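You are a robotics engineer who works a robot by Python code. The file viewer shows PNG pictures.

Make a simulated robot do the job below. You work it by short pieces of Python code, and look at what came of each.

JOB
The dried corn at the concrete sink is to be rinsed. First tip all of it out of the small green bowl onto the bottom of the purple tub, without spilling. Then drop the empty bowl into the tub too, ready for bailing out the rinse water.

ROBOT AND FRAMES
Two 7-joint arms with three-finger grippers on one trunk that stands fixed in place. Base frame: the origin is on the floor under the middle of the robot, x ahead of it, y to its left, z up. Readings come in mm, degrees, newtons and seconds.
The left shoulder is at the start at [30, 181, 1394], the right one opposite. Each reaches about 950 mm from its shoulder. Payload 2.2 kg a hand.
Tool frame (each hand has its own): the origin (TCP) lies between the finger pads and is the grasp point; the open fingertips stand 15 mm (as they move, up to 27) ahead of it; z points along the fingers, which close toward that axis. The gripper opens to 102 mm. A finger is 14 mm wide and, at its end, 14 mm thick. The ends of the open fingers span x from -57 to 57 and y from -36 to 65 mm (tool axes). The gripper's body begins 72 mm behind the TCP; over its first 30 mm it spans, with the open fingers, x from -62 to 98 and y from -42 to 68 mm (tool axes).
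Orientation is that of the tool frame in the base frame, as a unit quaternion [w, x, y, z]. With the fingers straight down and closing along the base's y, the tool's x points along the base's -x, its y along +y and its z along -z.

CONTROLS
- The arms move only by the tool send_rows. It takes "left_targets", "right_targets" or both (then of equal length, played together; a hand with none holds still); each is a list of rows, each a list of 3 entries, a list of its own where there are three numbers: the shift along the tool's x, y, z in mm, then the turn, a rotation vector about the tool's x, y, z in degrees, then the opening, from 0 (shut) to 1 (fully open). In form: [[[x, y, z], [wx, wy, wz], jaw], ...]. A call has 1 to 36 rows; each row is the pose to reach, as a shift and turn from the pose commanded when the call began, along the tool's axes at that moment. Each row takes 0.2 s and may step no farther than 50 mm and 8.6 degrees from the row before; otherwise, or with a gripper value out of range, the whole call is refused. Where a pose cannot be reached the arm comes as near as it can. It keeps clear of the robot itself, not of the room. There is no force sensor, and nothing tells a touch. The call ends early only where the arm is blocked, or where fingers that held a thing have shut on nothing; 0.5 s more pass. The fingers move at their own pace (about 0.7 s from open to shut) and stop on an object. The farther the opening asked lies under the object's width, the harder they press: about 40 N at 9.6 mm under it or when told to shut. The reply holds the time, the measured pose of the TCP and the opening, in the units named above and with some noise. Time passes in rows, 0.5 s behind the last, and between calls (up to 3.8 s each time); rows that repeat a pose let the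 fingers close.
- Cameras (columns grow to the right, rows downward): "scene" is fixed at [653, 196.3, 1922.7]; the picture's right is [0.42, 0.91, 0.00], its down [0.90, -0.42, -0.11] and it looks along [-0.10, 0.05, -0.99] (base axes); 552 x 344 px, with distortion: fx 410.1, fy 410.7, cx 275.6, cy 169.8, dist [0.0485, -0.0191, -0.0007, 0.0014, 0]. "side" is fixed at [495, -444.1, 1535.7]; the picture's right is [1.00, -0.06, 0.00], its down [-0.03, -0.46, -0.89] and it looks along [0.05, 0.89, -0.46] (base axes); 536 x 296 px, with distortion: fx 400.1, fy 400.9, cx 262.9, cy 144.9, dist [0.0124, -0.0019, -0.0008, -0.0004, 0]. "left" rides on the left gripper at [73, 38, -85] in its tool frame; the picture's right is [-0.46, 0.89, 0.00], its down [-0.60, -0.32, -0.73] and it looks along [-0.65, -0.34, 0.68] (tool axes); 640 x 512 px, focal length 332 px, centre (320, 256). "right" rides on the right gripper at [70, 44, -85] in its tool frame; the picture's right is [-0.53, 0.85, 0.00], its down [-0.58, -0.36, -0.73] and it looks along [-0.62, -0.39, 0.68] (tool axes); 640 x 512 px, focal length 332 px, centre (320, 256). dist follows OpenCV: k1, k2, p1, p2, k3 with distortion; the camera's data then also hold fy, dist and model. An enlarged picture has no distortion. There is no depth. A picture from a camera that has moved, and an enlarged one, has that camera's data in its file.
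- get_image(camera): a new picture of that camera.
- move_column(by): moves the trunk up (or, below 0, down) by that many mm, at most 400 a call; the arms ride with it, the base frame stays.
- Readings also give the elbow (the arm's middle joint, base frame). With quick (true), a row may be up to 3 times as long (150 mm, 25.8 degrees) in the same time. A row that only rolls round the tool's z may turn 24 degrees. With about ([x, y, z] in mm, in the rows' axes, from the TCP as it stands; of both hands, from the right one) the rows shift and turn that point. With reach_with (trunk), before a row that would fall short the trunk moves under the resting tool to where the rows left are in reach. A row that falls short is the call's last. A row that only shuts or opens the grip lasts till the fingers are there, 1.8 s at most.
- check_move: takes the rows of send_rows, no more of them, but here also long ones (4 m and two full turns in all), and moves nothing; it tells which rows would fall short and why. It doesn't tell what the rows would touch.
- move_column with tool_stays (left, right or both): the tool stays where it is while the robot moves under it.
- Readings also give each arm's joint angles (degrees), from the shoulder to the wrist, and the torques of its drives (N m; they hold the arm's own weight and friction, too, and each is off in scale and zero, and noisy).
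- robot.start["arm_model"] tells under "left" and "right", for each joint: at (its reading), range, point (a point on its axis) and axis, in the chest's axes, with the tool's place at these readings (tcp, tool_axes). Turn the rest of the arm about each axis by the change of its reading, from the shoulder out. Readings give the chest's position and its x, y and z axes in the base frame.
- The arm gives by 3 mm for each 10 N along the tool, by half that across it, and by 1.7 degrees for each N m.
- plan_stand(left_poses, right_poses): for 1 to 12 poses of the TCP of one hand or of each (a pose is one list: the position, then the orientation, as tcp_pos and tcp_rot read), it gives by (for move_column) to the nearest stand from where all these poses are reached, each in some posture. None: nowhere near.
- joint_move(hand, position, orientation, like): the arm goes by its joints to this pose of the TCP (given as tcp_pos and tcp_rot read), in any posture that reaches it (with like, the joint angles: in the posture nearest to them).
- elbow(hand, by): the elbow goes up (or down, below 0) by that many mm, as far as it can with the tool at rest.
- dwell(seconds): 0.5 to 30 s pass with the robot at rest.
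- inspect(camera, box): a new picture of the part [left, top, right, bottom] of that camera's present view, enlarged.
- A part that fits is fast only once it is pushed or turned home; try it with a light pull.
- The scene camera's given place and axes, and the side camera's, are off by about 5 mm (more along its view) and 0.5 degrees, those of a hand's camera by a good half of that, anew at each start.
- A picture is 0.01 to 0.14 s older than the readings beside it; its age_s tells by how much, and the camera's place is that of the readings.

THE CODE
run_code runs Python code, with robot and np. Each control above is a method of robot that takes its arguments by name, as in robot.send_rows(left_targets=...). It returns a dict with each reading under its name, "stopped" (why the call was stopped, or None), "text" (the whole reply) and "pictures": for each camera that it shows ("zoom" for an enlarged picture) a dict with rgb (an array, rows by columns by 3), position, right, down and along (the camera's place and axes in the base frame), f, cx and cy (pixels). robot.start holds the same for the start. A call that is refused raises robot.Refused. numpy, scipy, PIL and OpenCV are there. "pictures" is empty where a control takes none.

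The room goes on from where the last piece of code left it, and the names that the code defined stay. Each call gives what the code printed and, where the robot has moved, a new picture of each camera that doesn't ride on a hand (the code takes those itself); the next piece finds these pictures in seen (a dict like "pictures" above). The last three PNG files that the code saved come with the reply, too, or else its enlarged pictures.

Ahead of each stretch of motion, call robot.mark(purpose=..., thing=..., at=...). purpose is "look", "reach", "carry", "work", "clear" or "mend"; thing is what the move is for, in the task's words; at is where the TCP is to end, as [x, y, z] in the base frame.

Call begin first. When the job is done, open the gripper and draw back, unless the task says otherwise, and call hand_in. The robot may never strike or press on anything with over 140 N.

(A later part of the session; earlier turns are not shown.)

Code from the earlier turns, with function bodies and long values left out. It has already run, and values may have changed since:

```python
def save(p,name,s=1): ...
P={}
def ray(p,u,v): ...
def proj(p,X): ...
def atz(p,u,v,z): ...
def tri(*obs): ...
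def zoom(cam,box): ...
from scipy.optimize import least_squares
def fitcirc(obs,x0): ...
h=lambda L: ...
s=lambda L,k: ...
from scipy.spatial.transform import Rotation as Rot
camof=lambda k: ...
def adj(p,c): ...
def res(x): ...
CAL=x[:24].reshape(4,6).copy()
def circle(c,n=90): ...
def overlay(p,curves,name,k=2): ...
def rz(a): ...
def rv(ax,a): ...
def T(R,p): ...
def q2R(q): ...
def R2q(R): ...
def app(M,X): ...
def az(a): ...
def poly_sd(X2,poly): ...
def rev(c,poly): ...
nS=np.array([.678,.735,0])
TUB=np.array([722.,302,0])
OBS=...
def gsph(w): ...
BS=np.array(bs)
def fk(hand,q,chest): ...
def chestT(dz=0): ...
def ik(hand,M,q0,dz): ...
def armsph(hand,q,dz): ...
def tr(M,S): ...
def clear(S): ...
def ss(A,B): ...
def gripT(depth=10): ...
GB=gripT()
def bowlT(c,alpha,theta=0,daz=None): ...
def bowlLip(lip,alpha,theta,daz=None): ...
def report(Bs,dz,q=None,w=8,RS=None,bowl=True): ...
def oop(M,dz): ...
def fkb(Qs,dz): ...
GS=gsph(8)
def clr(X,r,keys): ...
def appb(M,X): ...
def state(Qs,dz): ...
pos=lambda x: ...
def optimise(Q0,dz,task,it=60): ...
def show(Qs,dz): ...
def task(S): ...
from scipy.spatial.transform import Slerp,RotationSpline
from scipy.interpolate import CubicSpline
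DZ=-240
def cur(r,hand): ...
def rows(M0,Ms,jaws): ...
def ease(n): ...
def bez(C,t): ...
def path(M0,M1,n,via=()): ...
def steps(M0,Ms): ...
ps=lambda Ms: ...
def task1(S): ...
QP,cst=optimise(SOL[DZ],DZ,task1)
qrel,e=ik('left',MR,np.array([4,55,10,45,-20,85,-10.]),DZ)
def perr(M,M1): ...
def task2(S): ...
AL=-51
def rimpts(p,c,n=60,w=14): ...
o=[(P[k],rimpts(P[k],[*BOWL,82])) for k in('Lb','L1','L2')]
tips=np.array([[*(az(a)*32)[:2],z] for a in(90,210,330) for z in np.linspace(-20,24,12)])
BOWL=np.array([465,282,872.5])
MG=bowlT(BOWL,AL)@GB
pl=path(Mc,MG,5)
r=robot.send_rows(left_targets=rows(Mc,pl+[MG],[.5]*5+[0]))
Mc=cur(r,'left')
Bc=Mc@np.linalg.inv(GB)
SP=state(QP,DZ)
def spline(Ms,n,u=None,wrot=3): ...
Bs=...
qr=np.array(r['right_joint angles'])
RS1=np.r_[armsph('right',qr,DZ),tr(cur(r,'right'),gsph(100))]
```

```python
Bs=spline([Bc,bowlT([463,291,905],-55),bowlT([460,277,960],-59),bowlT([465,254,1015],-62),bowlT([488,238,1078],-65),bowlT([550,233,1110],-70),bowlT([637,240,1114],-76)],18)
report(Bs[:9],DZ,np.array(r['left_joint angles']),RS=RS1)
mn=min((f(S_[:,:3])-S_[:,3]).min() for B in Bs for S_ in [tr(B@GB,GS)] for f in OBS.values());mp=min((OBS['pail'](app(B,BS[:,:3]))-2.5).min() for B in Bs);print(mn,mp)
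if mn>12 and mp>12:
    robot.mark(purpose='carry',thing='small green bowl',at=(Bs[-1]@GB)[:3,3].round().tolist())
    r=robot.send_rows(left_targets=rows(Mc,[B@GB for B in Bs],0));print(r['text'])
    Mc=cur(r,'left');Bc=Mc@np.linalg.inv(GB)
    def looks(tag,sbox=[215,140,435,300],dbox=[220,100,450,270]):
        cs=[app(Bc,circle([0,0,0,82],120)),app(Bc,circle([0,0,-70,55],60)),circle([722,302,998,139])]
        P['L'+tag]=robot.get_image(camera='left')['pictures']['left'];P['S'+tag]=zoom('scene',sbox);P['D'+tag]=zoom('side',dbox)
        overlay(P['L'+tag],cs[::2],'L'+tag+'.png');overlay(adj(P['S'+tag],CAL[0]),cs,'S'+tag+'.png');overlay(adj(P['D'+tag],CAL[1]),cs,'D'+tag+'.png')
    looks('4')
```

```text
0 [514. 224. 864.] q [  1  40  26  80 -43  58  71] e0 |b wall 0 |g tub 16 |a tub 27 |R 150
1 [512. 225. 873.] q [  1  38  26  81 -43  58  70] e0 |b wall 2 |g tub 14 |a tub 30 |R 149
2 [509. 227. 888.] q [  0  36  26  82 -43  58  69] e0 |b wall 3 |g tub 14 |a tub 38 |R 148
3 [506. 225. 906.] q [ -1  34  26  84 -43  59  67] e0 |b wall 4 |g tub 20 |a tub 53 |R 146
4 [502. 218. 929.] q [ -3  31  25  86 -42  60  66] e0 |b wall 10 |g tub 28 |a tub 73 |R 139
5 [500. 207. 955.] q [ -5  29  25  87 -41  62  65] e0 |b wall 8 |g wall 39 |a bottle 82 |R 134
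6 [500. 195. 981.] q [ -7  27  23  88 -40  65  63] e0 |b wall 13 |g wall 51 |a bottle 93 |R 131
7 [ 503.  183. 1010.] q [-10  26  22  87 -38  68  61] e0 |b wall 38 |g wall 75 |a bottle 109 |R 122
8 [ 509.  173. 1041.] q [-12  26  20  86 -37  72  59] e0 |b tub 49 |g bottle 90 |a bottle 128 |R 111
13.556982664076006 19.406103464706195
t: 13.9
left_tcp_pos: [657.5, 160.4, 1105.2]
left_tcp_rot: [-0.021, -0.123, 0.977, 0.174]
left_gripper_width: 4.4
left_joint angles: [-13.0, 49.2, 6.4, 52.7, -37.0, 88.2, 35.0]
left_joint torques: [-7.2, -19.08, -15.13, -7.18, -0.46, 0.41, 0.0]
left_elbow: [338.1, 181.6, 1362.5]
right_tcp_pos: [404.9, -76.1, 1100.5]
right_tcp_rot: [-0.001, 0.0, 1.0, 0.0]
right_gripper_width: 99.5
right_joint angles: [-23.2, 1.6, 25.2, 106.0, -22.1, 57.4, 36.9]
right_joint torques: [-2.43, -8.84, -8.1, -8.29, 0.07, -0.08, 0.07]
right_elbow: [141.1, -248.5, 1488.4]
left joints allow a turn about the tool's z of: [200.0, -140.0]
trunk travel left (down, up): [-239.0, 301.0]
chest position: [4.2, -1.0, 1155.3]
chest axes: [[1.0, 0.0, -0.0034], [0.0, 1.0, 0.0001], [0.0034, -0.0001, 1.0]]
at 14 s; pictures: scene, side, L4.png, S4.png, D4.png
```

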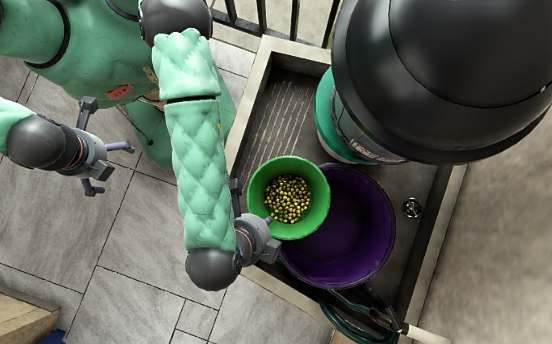

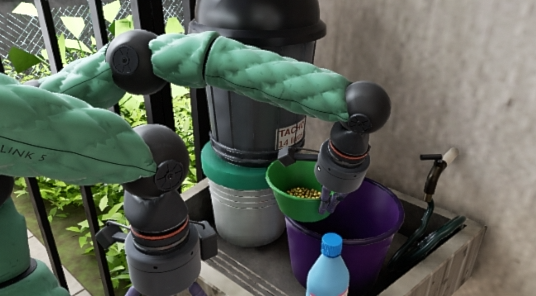

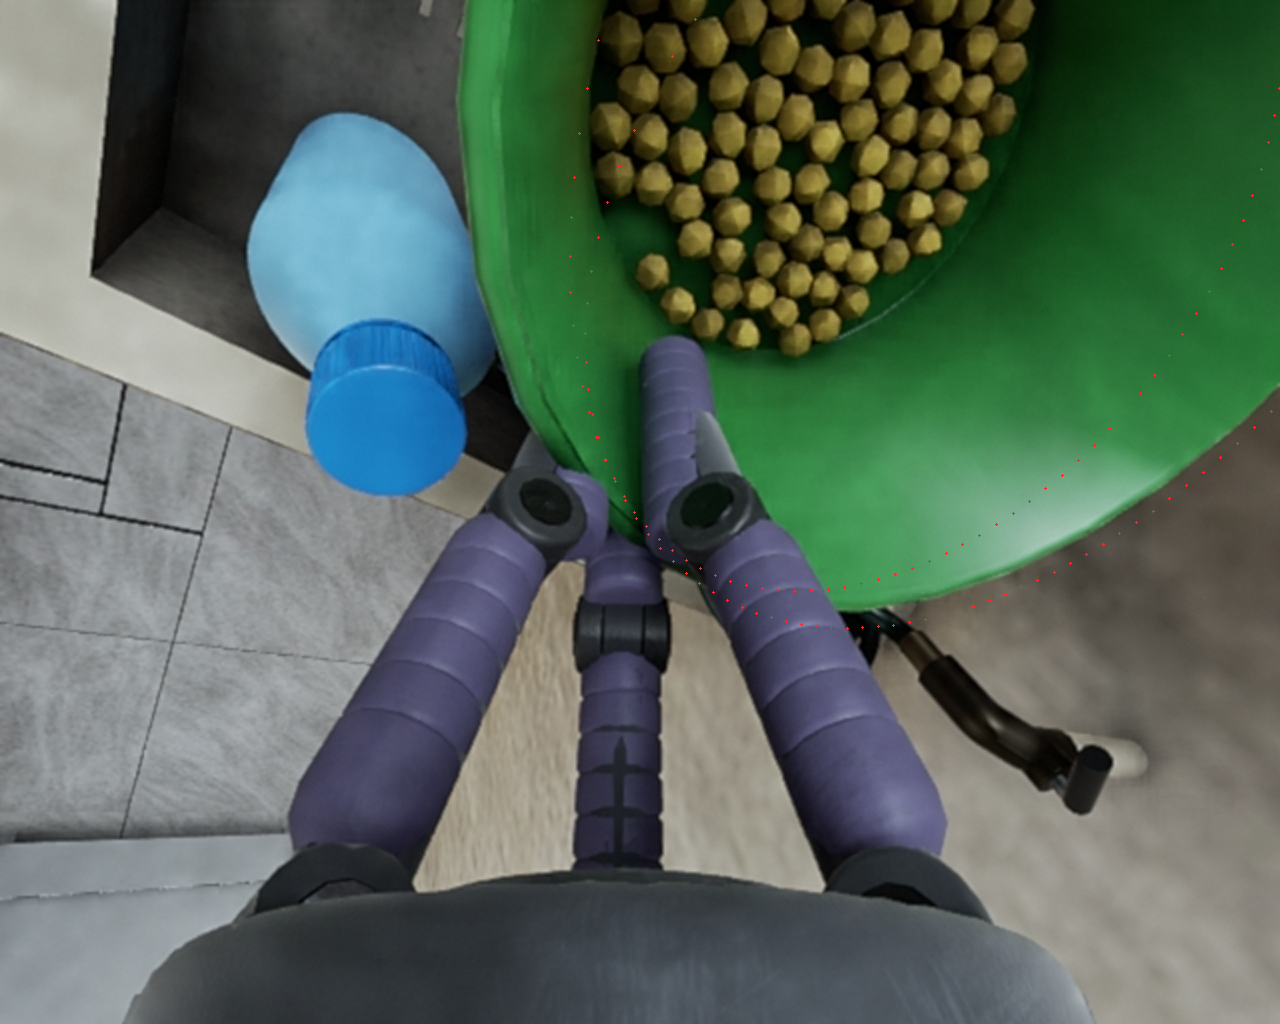

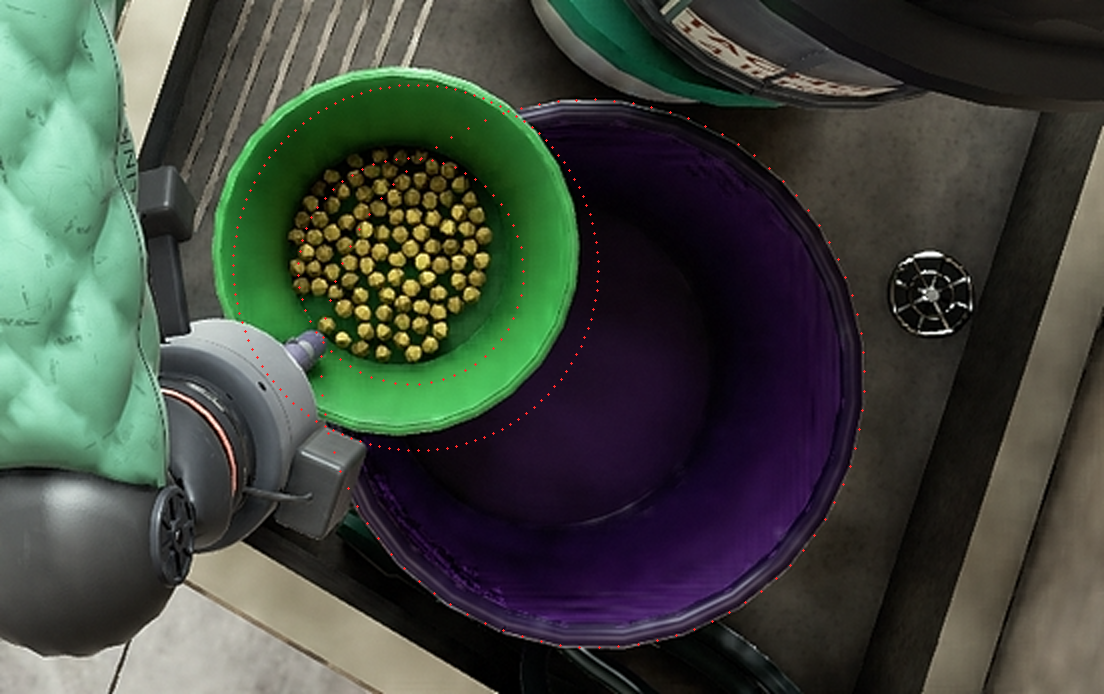

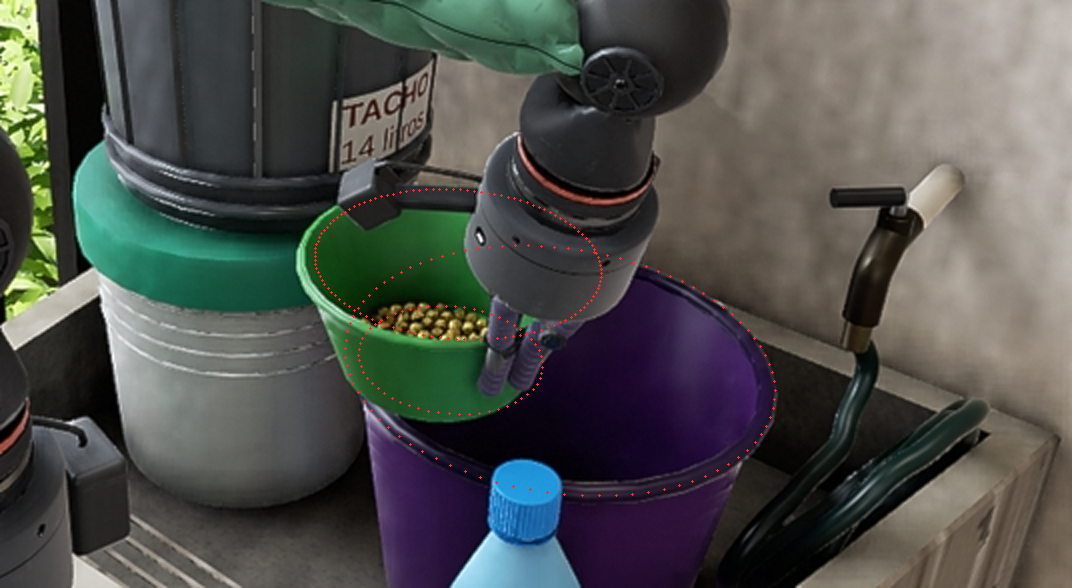

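```python
def fitbowl(obs,B0):
    def mk(x):return B0@T(Rot.from_rotvec([x[3],x[4],0],degrees=True).as_matrix(),x[:3])
    def f(x):
        B=mk(x);out=[]
        for p,L,w in obs:
            for u,v in L:
                o_,d=ray(p,u,v);X=o_+d*((B[:3,3]-o_)@B[:3,2])/(d@B[:3,2]);out.append(w*(np.linalg.norm(X-B[:3,3])-82.2))
        return np.array(out)
    s_=least_squares(f,np.zeros(5));print(s_.x.round(1),np.abs(s_.fun).max().round(1));return mk(s_.x)
Bf=fitbowl([(adj(P['S4'],CAL[0]),h([(395,66),(485,88),(555,160),(579,250),(555,345),(490,410),(400,436),(330,422),(235,335),(214,240),(240,155),(305,92)]),1),
 (adj(P['D4'],CAL[1]),h([(296,262),(308,228),(335,208),(420,208),(465,213)]),1),
 (adj(P['L4'],np.r_[np.array(P['L4']['right'])*2.5,0,0,0]),h([(465,0),(457,100),(475,260),(512,390),(870,611),(1000,575),(1170,478),(1278,388)]),1)],Bc)
GB0=GB.copy();Gn=np.linalg.inv(Bf)@Mc;a_=np.degrees(np.arctan2(Gn[1,3],Gn[0,3]));GB=T(rz(-a_),[0,0,0])@Gn
print(a_,GB.round(2),Rot.from_matrix(GB0[:3,:3].T@GB[:3,:3]).as_rotvec(degrees=True))
w0=np.zeros(13);w0[0]=1
TH=np.array([3,11,20,30,40,50,60,70,80,90,100,110,120.])
def task1(S):
    d=np.linalg.norm(S['lip'][:,:2]-TUB[:2],axis=1)
    return np.c_[3*w0[:,None]*perr(S['M'],Mc),(1-w0[:,None])*np.c_[2*(S['th']-TH),pos(d-np.interp(TH,[0,20,40,60,80,120],[160,105,72,50,32,28])),pos(S['lip'][:,2]-np.interp(TH,[0,40,65,80,100,120],[1110,1050,985,960,958,975])),
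      pos(25-S['cb']),pos(28-S['cg']),(S['de']-np.interp(TH,[0,60,120],[35,25,10]))*np.interp(TH,[0,50],[.02,.3]),pos(S['reach']-665)]]
QP,cst=optimise(QP,DZ,task1);show(QP,DZ);SP=state(QP,DZ)
```

```text
[  2.3 -13.1  -1.    2.3  -2.1] 17.8
9.459222398029533 [[-1.600e-01 -9.100e-01 -3.800e-01  7.689e+01]
 [-9.900e-01  1.700e-01  3.000e-02 -0.000e+00]
 [ 4.000e-02  3.800e-01 -9.300e-01 -1.275e+01]
 [ 0.000e+00  0.000e+00  0.000e+00  1.000e+00]] [-2.32274025 -1.27042566  9.6014055 ]
0 [-13  44  21  40 -37  91  33] c [ 626.  231. 1115.] lip [ 554.  265. 1111.] th3 de41 daz155 r672 b37 g34 a156
1 [-11  40  24  42 -34  82  29] c [ 651.  241. 1105.] lip [ 592.  293. 1090.] th11 de29 daz139 r663 b25 g38 a139
2 [ -9  35  27  44 -31  72  26] c [ 674.  248. 1101.] lip [ 617.  297. 1074.] th20 de32 daz139 r652 b25 g52 a121
3 [ -7  29  31  46 -28  61  27] c [ 690.  251. 1094.] lip [ 636.  294. 1054.] th30 de33 daz141 r636 b25 g64 a102
4 [ -5  23  36  49 -25  49  29] c [ 701.  253. 1087.] lip [ 651.  289. 1035.] th40 de34 daz145 r616 b25 g78 a85
5 [ -3  17  42  53 -24  37  33] c [ 707.  258. 1078.] lip [ 663.  285. 1017.] th50 de33 daz149 r590 b25 g90 a70
6 [  0  11  48  57 -23  24  38] c [ 712.  264. 1067.] lip [676. 283. 998.] th60 de32 daz153 r561 b25 g91 a59
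7 [  3   6  53  61 -22   9  42] c [ 713.  271. 1052.] lip [688. 282. 977.] th70 de29 daz156 r531 b24 g72 a57
8 [  6   3  56  65 -20  -5  46] c [ 713.  275. 1039.] lip [699. 280. 960.] th80 de26 daz160 r504 b24 g51 a58
9 [  8   1  58  70 -18 -19  51] c [ 713.  276. 1039.] lip [713. 276. 959.] th90 de21 daz164 r479 b24 g42 a58
10 [ 10   0  60  75 -17 -34  55] c [ 708.  277. 1037.] lip [722. 275. 958.] th100 de17 daz169 r454 b26 g32 a63
11 [ 12   0  62  79 -17 -50  59] c [ 697.  281. 1040.] lip [724. 277. 965.] th110 de12 daz173 r430 b29 g28 a72
12 [ 15   0  64  84 -17 -67  63] c [ 676.  283. 1045.] lip [716. 281. 975.] th120 de8 daz177 r404 b31 g32 a77
at 14 s; pictures: none, as the robot has not moved
```

```python
Bc=Mc@np.linalg.inv(GB);looks('5',dbox=[245,130,385,230])
```

```text
at 14 s; pictures: L5.png, S5.png, D5.png
```

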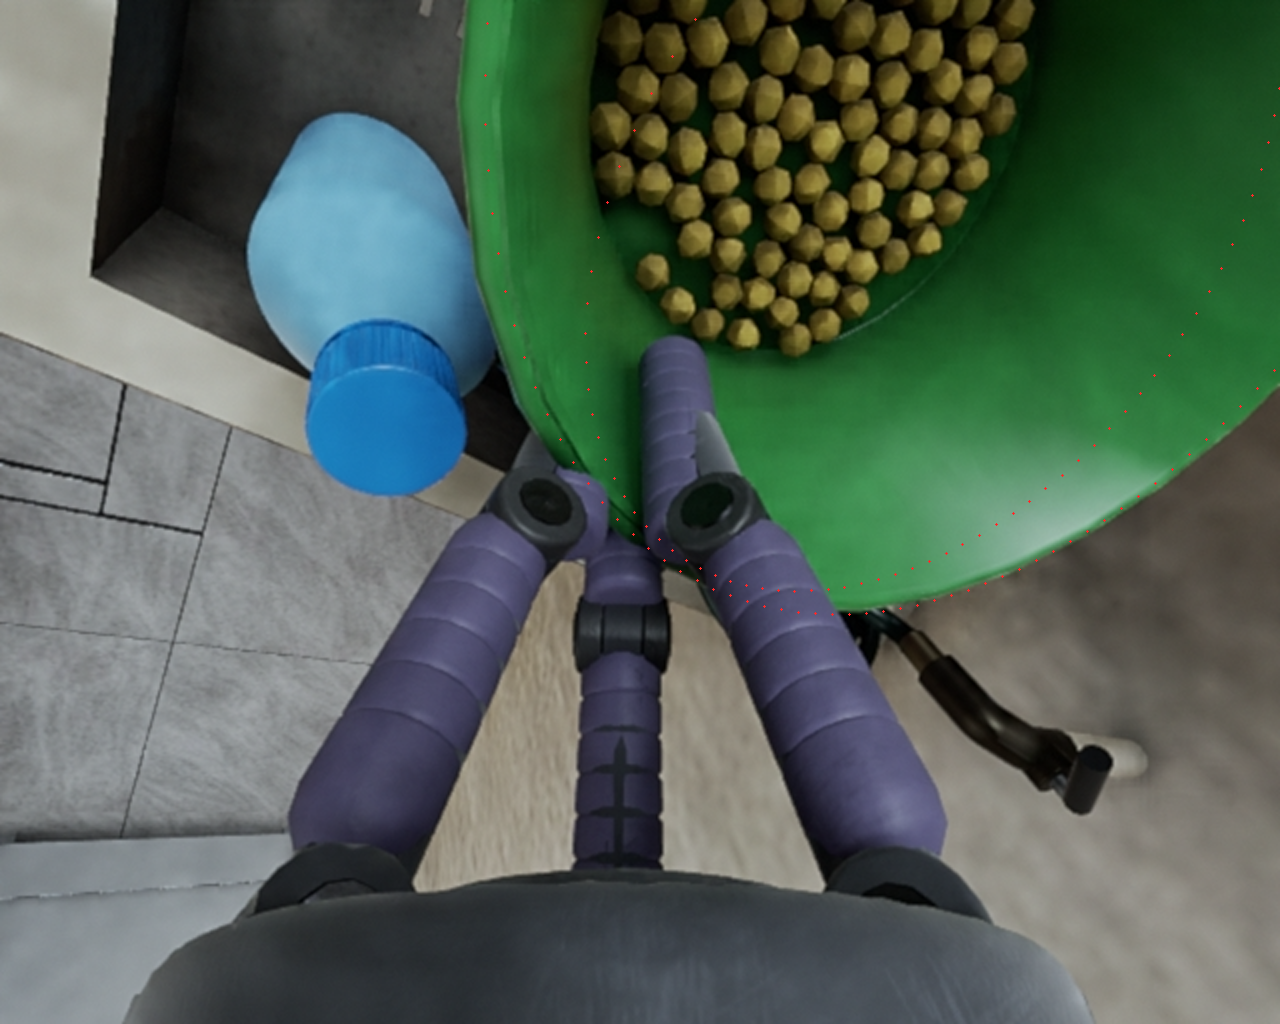

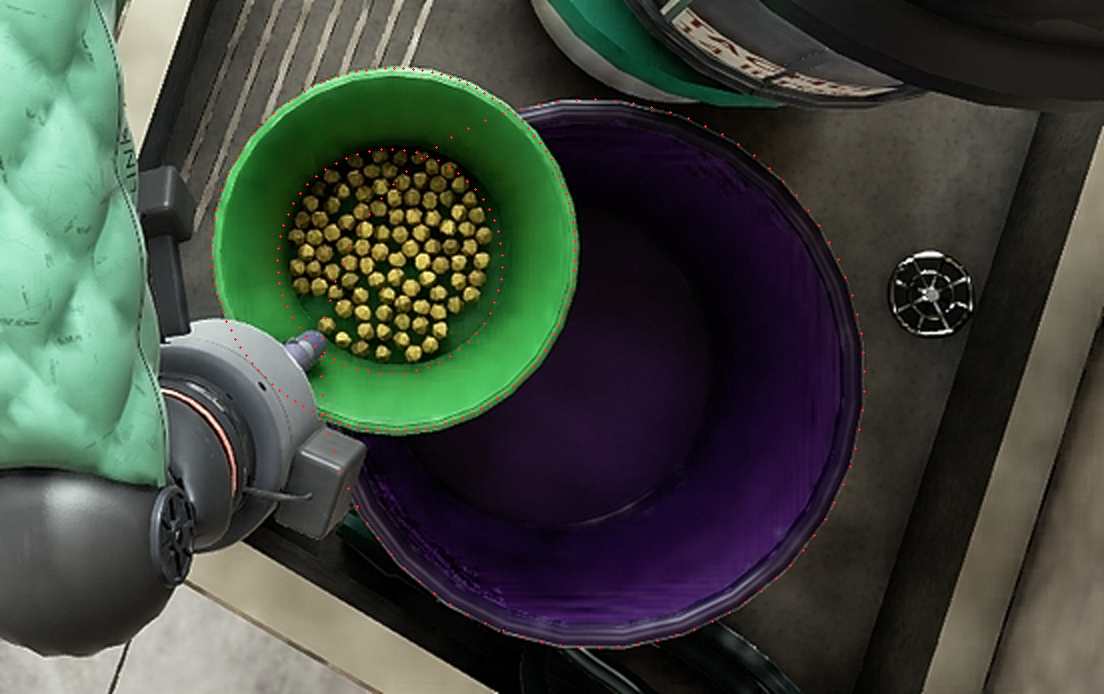

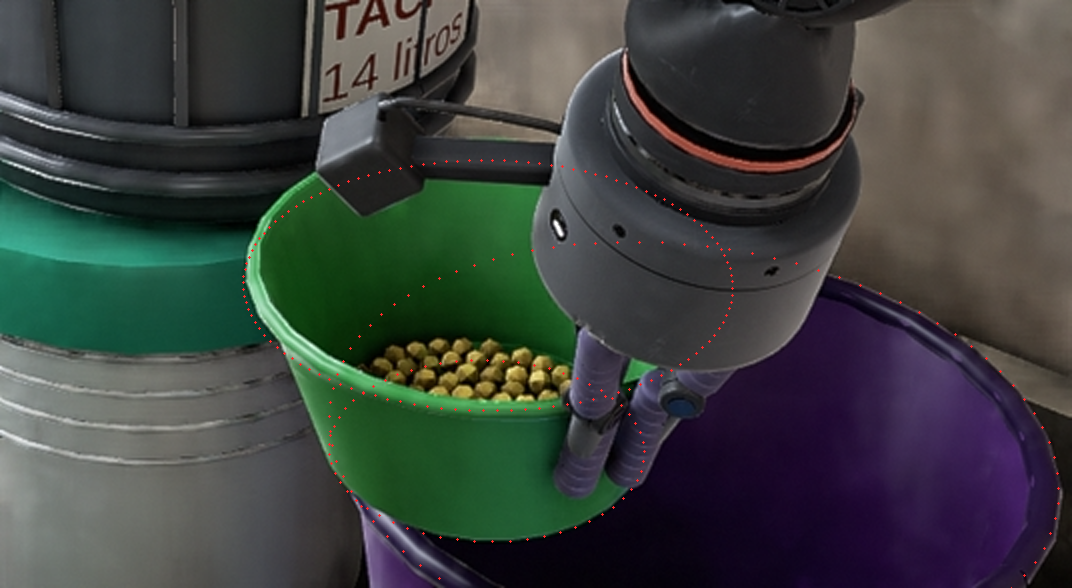

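```python
Bf=fitbowl([(adj(P['S4'],CAL[0]),h([(395,66),(485,88),(555,160),(579,250),(555,345),(490,410),(400,436),(330,422),(235,335),(214,240),(240,155),(305,92)]),1),
 (adj(P['D5'],CAL[1]),h([(246,270),(260,220),(315,172),(440,414),(530,421)]),1),
 (adj(P['L4'],np.r_[np.array(P['L4']['right'])*2.5,0,0,0]),h([(465,0),(457,100),(475,260),(512,390),(870,611),(1000,575),(1170,478),(1278,388)]),1)],Bc)
Gn=np.linalg.inv(Bf)@Mc;a_=np.degrees(np.arctan2(Gn[1,3],Gn[0,3]));GB=T(rz(-a_),[0,0,0])@Gn
print(GB[:3,3],Rot.from_matrix(GB0[:3,:3].T@GB[:3,:3]).as_rotvec(degrees=True))
TH=np.array([2,10,20,30,40,50,60,70,80,90,100,110,120.])
QP,cst=optimise(QP,DZ,task1);show(QP,DZ);SP=state(QP,DZ)
v=np.interp(np.arange(36)+.5,[0,3,11,16,28,32,36],[0,1,1,.55,.55,.7,0]);u=np.cumsum(v)/v.sum()
pour=spline([Mc]+list(SP['M'][1:]),36,u)
print(steps(Mc,pour));print([round(np.degrees(np.arccos((M@np.linalg.inv(GB))[2,2]))) for M in pour])
for j3 in(-10,15,40,70):
    out=[]
    for M,q in zip(SP['M'],QP):
        s_=least_squares(lambda x:np.r_[perr(fkb(x[None],DZ)[0],M)[0],.1*(x[2]-j3)],q);out.append(round(state(s_.x[None],DZ)['ca'].min()))
    print(j3,out)
print(robot.check_move(left_targets=rows(Mc,pour,0))['text'])
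```

```text
[ 0.9  1.3  2.7 -0.6  5.1] 1.7
[ 7.71139938e+01  3.56995604e-18 -8.64695131e+00] [ 2.69208914 -1.95783634  8.47301199]
0 [-13  44  21  40 -37  91  33] c [ 627.  231. 1118.] lip [ 623.  151. 1113.] th3 de154 daz267 r672 b41 g34 a156
1 [-11  40  23  41 -32  80  30] c [ 657.  234. 1108.] lip [ 591.  278. 1094.] th10 de36 daz146 r664 b28 g39 a136
2 [ -9  34  27  43 -28  69  28] c [ 679.  238. 1104.] lip [ 619.  283. 1076.] th20 de34 daz143 r653 b25 g54 a117
3 [ -7  28  31  46 -25  58  29] c [ 694.  242. 1098.] lip [ 637.  282. 1058.] th30 de34 daz145 r636 b25 g70 a98
4 [ -5  22  37  49 -23  46  32] c [ 706.  248. 1091.] lip [ 654.  279. 1040.] th40 de34 daz149 r614 b25 g86 a80
5 [ -2  16  43  53 -21  33  35] c [ 714.  255. 1081.] lip [ 668.  279. 1020.] th50 de33 daz153 r587 b25 g97 a66
6 [  1  10  49  57 -21  19  39] c [ 718.  263. 1068.] lip [681. 279. 998.] th60 de32 daz156 r556 b24 g83 a57
7 [  4   5  54  61 -20   4  44] c [ 717.  271. 1052.] lip [691. 281. 977.] th70 de28 daz160 r525 b24 g67 a59
8 [  7   2  58  66 -18 -11  48] c [ 714.  275. 1039.] lip [701. 279. 960.] th80 de24 daz164 r496 b24 g46 a58
9 [  9   1  60  71 -17 -26  53] c [ 713.  277. 1036.] lip [713. 277. 956.] th90 de19 daz168 r471 b25 g35 a60
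10 [ 11   0  62  75 -16 -41  58] c [ 707.  276. 1037.] lip [720. 274. 958.] th100 de15 daz172 r447 b26 g28 a68
11 [ 13   0  64  79 -17 -57  62] c [ 694.  276. 1042.] lip [722. 273. 967.] th110 de10 daz175 r425 b25 g27 a78
12 [ 15   2  66  83 -17 -74  64] c [ 672.  277. 1045.] lip [712. 276. 975.] th120 de6 daz179 r402 b26 g32 a81
[(2, 0.9), (6, 2.6), (10, 4.4), (12, 5.3), (12, 5.3), (11, 5.5), (10, 5.7), (9, 5.8), (9, 5.9), (8, 6.0), (8, 6.0), (8, 5.7), (7, 5.1), (7, 4.5), (6, 4.0), (6, 3.5), (5, 3.2), (5, 3.3), (5, 3.3), (4, 3.3), (4, 3.3), (4, 3.3), (4, 3.3), (5, 3.3), (5, 3.2), (5, 3.2), (6, 3.1), (6, 3.0), (7, 3.0), (7, 3.1), (8, 3.1), (10, 3.1), (9, 2.7), (7, 1.9), (4, 1.2), (1, 0.4)]
[3, 3, 6, 11, 16, 22, 27, 33, 38, 44, 49, 55, 59, 63, 67, 70, 72, 75, 78, 80, 83, 86, 89, 92, 95, 97, 100, 103, 106, 108, 111, 114, 116, 118, 119, 120]
-10 [151, 131, 112, 93, 75, 60, 49, 44, 51, 58, 66, 74, 71]
15 [156, 134, 114, 94, 77, 62, 51, 47, 54, 58, 67, 78, 81]
40 [156, 144, 121, 101, 81, 65, 55, 54, 57, 60, 68, 78, 81]
70 [156, 166, 141, 120, 91, 73, 64, 63, 58, 60, 68, 78, 81]
every row is in reach
at 14 s; pictures: scene, side
```

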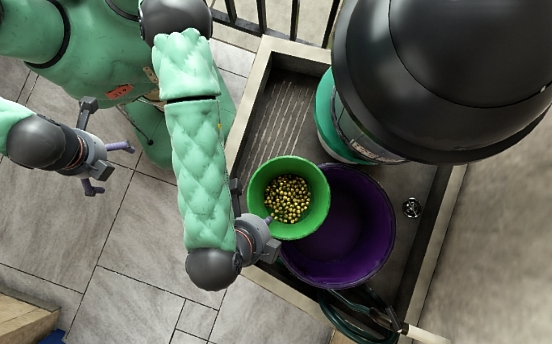

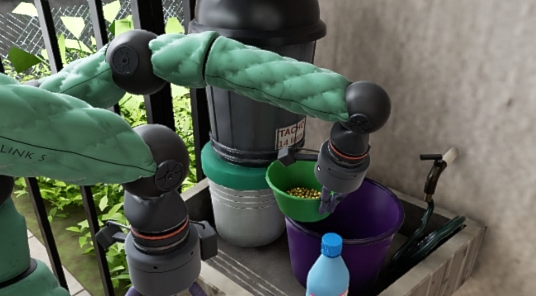

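```python
robot.mark(purpose='work',thing='dried corn in the small green bowl, into the purple tub',at=pour[-1][:3,3].round().tolist())
r=robot.send_rows(left_targets=rows(Mc,pour,0));print(r['text']);print(pour[-1][:3,3])
Mc=cur(r,'left');Bc=Mc@np.linalg.inv(GB);looks('6')
```

```text
t: 21.6
left_tcp_pos: [640.1, 269.1, 1113.0]
left_tcp_rot: [0.624, -0.397, 0.485, -0.467]
left_gripper_width: 4.4
left_joint angles: [15.0, -9.2, 83.8, 68.6, -18.0, -67.3, 66.7]
left_joint torques: [-3.84, -11.62, -15.0, -5.63, -0.08, -1.39, -0.05]
left_elbow: [185.0, 286.6, 1325.1]
right_tcp_pos: [404.4, -76.5, 1100.4]
right_tcp_rot: [-0.001, 0.0, 1.0, -0.001]
right_gripper_width: 99.5
right_joint angles: [-23.2, 1.7, 25.2, 105.8, -22.0, 57.4, 36.8]
right_joint torques: [-2.85, -9.22, -7.08, -7.69, 0.03, -0.01, 0.09]
right_elbow: [142.7, -254.7, 1484.9]
left joints allow a turn about the tool's z of: [240.0, -100.0]
trunk travel left (down, up): [-239.0, 301.0]
chest position: [3.5, -0.1, 1152.8]
chest axes: [[1.0, 0.0, -0.0026], [0.0, 1.0, -0.0005], [0.0026, 0.0005, 1.0]]
[ 641.72434973  269.06346036 1115.80196858]
at 22 s; pictures: scene, side, L6.png, S6.png, D6.png
```

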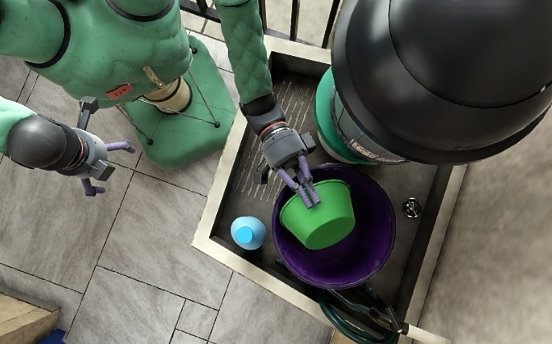

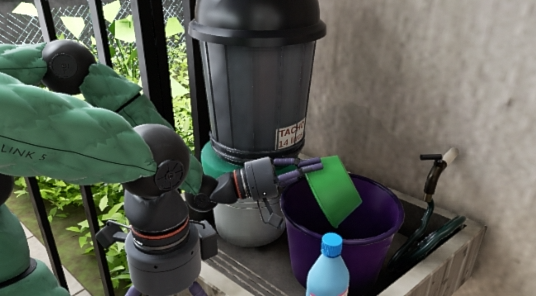

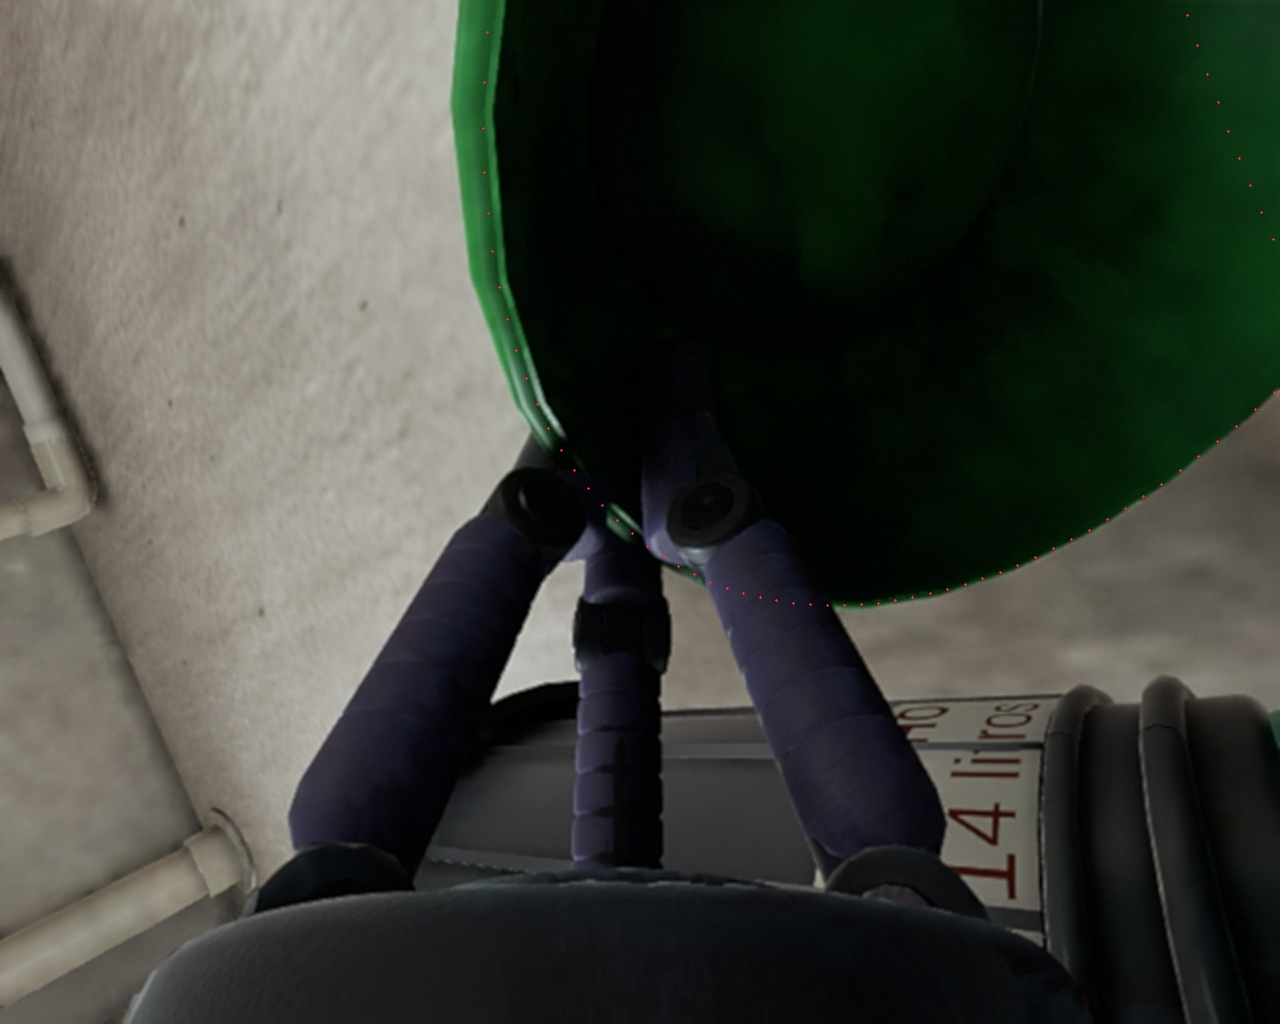

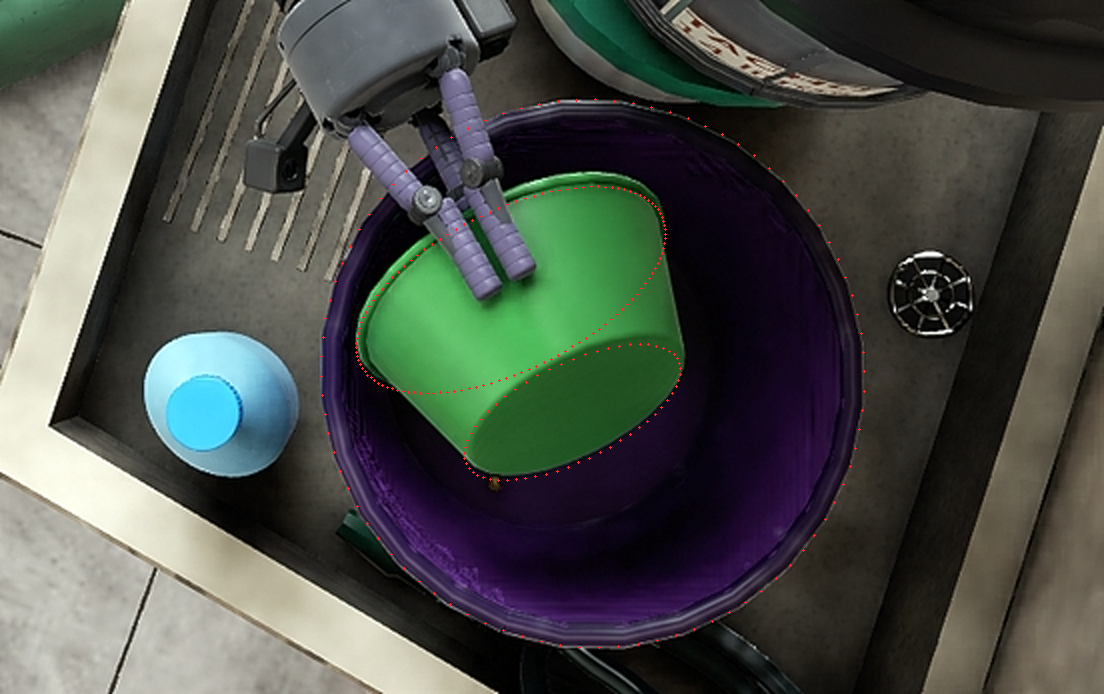

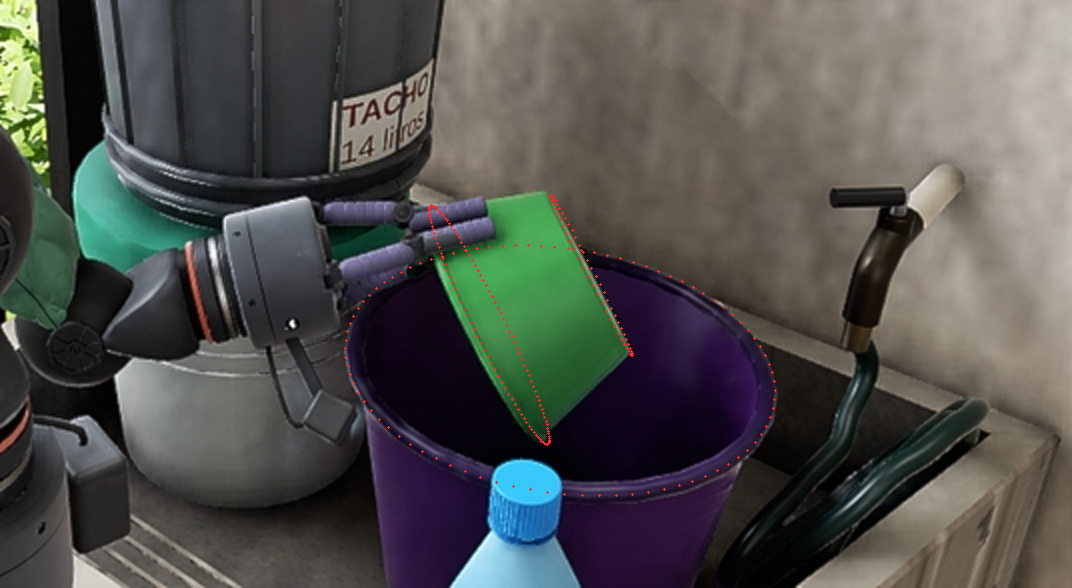

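```python
G30=gsph(32)
def relcost(x):
    B=bowlT([x[0],x[1],x[2]],x[3],x[4]);M=B@GB;b=app(B,BS[:,:3]);g=app(M,G30[:,:3]);w=M[:3,3]-228.5*M[:3,2]
    side=OBS['tub'](b[b[:,2]>850])-2.5
    return np.r_[b[:,2].min()-2.5-820,pos(9-side.min()),pos(18-(OBS['tub'](g)-G30[:,3]).min()),pos(np.linalg.norm(w-[33,183,1154])-668),.4*(x[4]-10),.05*(x[3]+80)]
s_=least_squares(relcost,[724,312,905,-112,21]);print(s_.x.round(1),s_.fun.round(1));xr=s_.x
BR=bowlT(xr[:3],xr[3],xr[4]);MR=BR@GB;ME=Mc
qrel,e=ik('left',MR,qrel,DZ)
QR,cst=optimise(np.r_[QP[::-1][:10],np.linspace(QP[3],qrel,6)[1:]],DZ,task2);show(QR,DZ);SR=state(QR,DZ)
print(robot.check_move(left_targets=rows(Mc,list(SR['M'][1:-1])+[MR],0))['text'])
```

```text
[722.9 324.9 901.2 -99.9  11.9] [ 0.   0.2  0.2  0.   0.8 -1. ]
0 [ 15   1  67  82 -17 -74  64] c [ 670.  277. 1042.] lip [709. 276. 972.] th119 de6 daz179 r401 b24 g31 a81
1 [ 12   1  62  79 -19 -57  59] c [ 704.  269. 1055.] lip [732. 265. 980.] th111 de15 daz171 r431 b26 g30 a80
2 [  9   2  58  75 -21 -41  55] c [ 726.  263. 1067.] lip [741. 259. 989.] th101 de22 daz166 r460 b28 g44 a69
3 [  6   4  54  72 -22 -25  50] c [ 737.  260. 1076.] lip [738. 260. 996.] th91 de27 daz162 r486 b28 g57 a66
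4 [  4   6  50  69 -24 -11  45] c [ 739.  260. 1081.] lip [ 726.  264. 1002.] th81 de32 daz159 r511 b26 g67 a65
5 [  2   8  47  66 -25   3  41] c [ 734.  261. 1079.] lip [ 709.  272. 1004.] th70 de36 daz157 r532 b26 g76 a60
6 [  0  12  43  63 -25  15  36] c [ 727.  265. 1073.] lip [ 691.  282. 1004.] th60 de39 daz155 r553 b26 g86 a60
7 [  0  16  40  60 -26  26  32] c [ 720.  273. 1068.] lip [ 675.  296. 1007.] th51 de41 daz153 r573 b29 g83 a61
8 [ -1  21  36  57 -26  35  27] c [ 716.  281. 1061.] lip [ 664.  310. 1007.] th42 de42 daz151 r592 b34 g70 a60
9 [ -1  26  33  54 -26  43  22] c [ 714.  290. 1050.] lip [ 658.  325. 1004.] th35 de42 daz148 r610 b39 g57 a60
10 [  0  31  29  52 -26  49  16] c [ 714.  298. 1032.] lip [658. 341. 994.] th28 de41 daz143 r625 b41 g45 a61
11 [  1  37  26  50 -26  53  10] c [ 717.  307. 1009.] lip [664. 358. 978.] th23 de39 daz135 r638 b41 g42 a64
12 [  2  43  23  48 -27  56   4] c [720. 314. 978.] lip [677. 377. 954.] th18 de33 daz124 r649 b30 g39 a71
13 [  3  49  21  46 -27  59  -3] c [723. 321. 942.] lip [701. 395. 923.] th14 de20 daz106 r659 b19 g29 a73
14 [  4  55  18  44 -28  61 -10] c [723. 325. 902.] lip [737. 403. 885.] th12 de-0 daz80 r668 b8 g19 a42
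every row is in reach
at 22 s; pictures: scene, side
```

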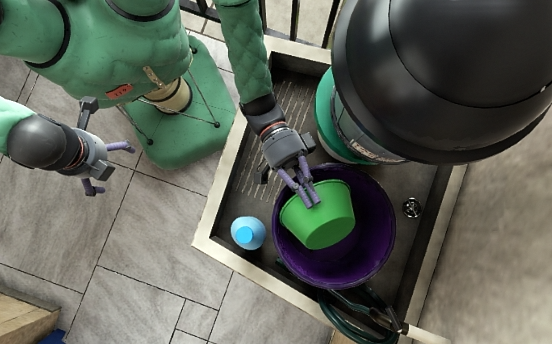

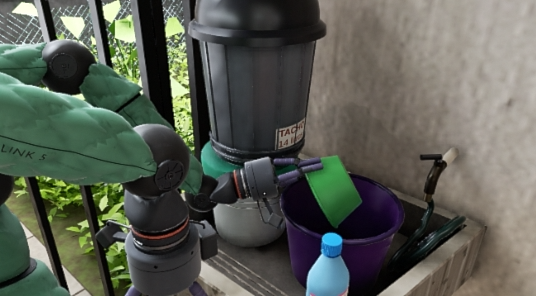

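```python
n=21;v=np.interp(np.arange(n)+.5,[0,3,n-4,n],[0,1,1,0]);u=np.cumsum(v)/v.sum()
back=spline([Mc]+list(SR['M'][1:13]),n,u,wrot=5);st=steps(Mc,back);print(st)
assert max(a for _,a in st)<8.5
robot.mark(purpose='carry',thing='empty green bowl, into the purple tub',at=MR[:3,3].round().tolist())
r=robot.send_rows(left_targets=rows(Mc,back,0));print(r['text']);print(back[-1][:3,3])
Mc=cur(r,'left');Bc=Mc@np.linalg.inv(GB);looks('7')
```

```text
[(4, 1.0), (13, 3.0), (20, 5.0), (22, 6.3), (19, 6.7), (16, 7.1), (13, 7.3), (9, 7.5), (7, 7.6), (8, 7.6), (9, 7.5), (10, 7.5), (11, 7.4), (13, 7.3), (16, 7.1), (19, 6.7), (22, 6.3), (22, 5.2), (16, 3.6), (10, 2.1), (3, 0.7)]
t: 26.3
left_tcp_pos: [723.1, 238.2, 990.2]
left_tcp_rot: [0.095, 0.048, 0.994, 0.024]
left_gripper_width: 4.4
left_joint angles: [1.9, 51.3, 2.6, 62.6, -27.0, 53.7, 4.9]
left_joint torques: [-7.0, -20.07, -15.61, -7.25, -0.01, -0.15, -0.09]
left_elbow: [349.4, 257.0, 1334.0]
right_tcp_pos: [404.3, -76.6, 1100.5]
right_tcp_rot: [-0.001, 0.0, 1.0, -0.001]
right_gripper_width: 99.5
right_joint angles: [-23.2, 1.5, 25.2, 106.0, -22.0, 57.4, 36.9]
right_joint torques: [-2.82, -8.24, -7.31, -8.54, 0.13, -0.06, 0.07]
right_elbow: [143.3, -252.7, 1488.7]
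left joints allow a turn about the tool's z of: [170.0, -170.0]
trunk travel left (down, up): [-239.0, 301.0]
chest position: [3.9, 1.0, 1153.6]
chest axes: [[1.0, 0.0, -0.0035], [0.0, 1.0, -0.0004], [0.0035, 0.0004, 1.0]]
[722.51076014 237.44256092 989.73793098]
at 26 s; pictures: scene, side, L7.png, S7.png, D7.png
```

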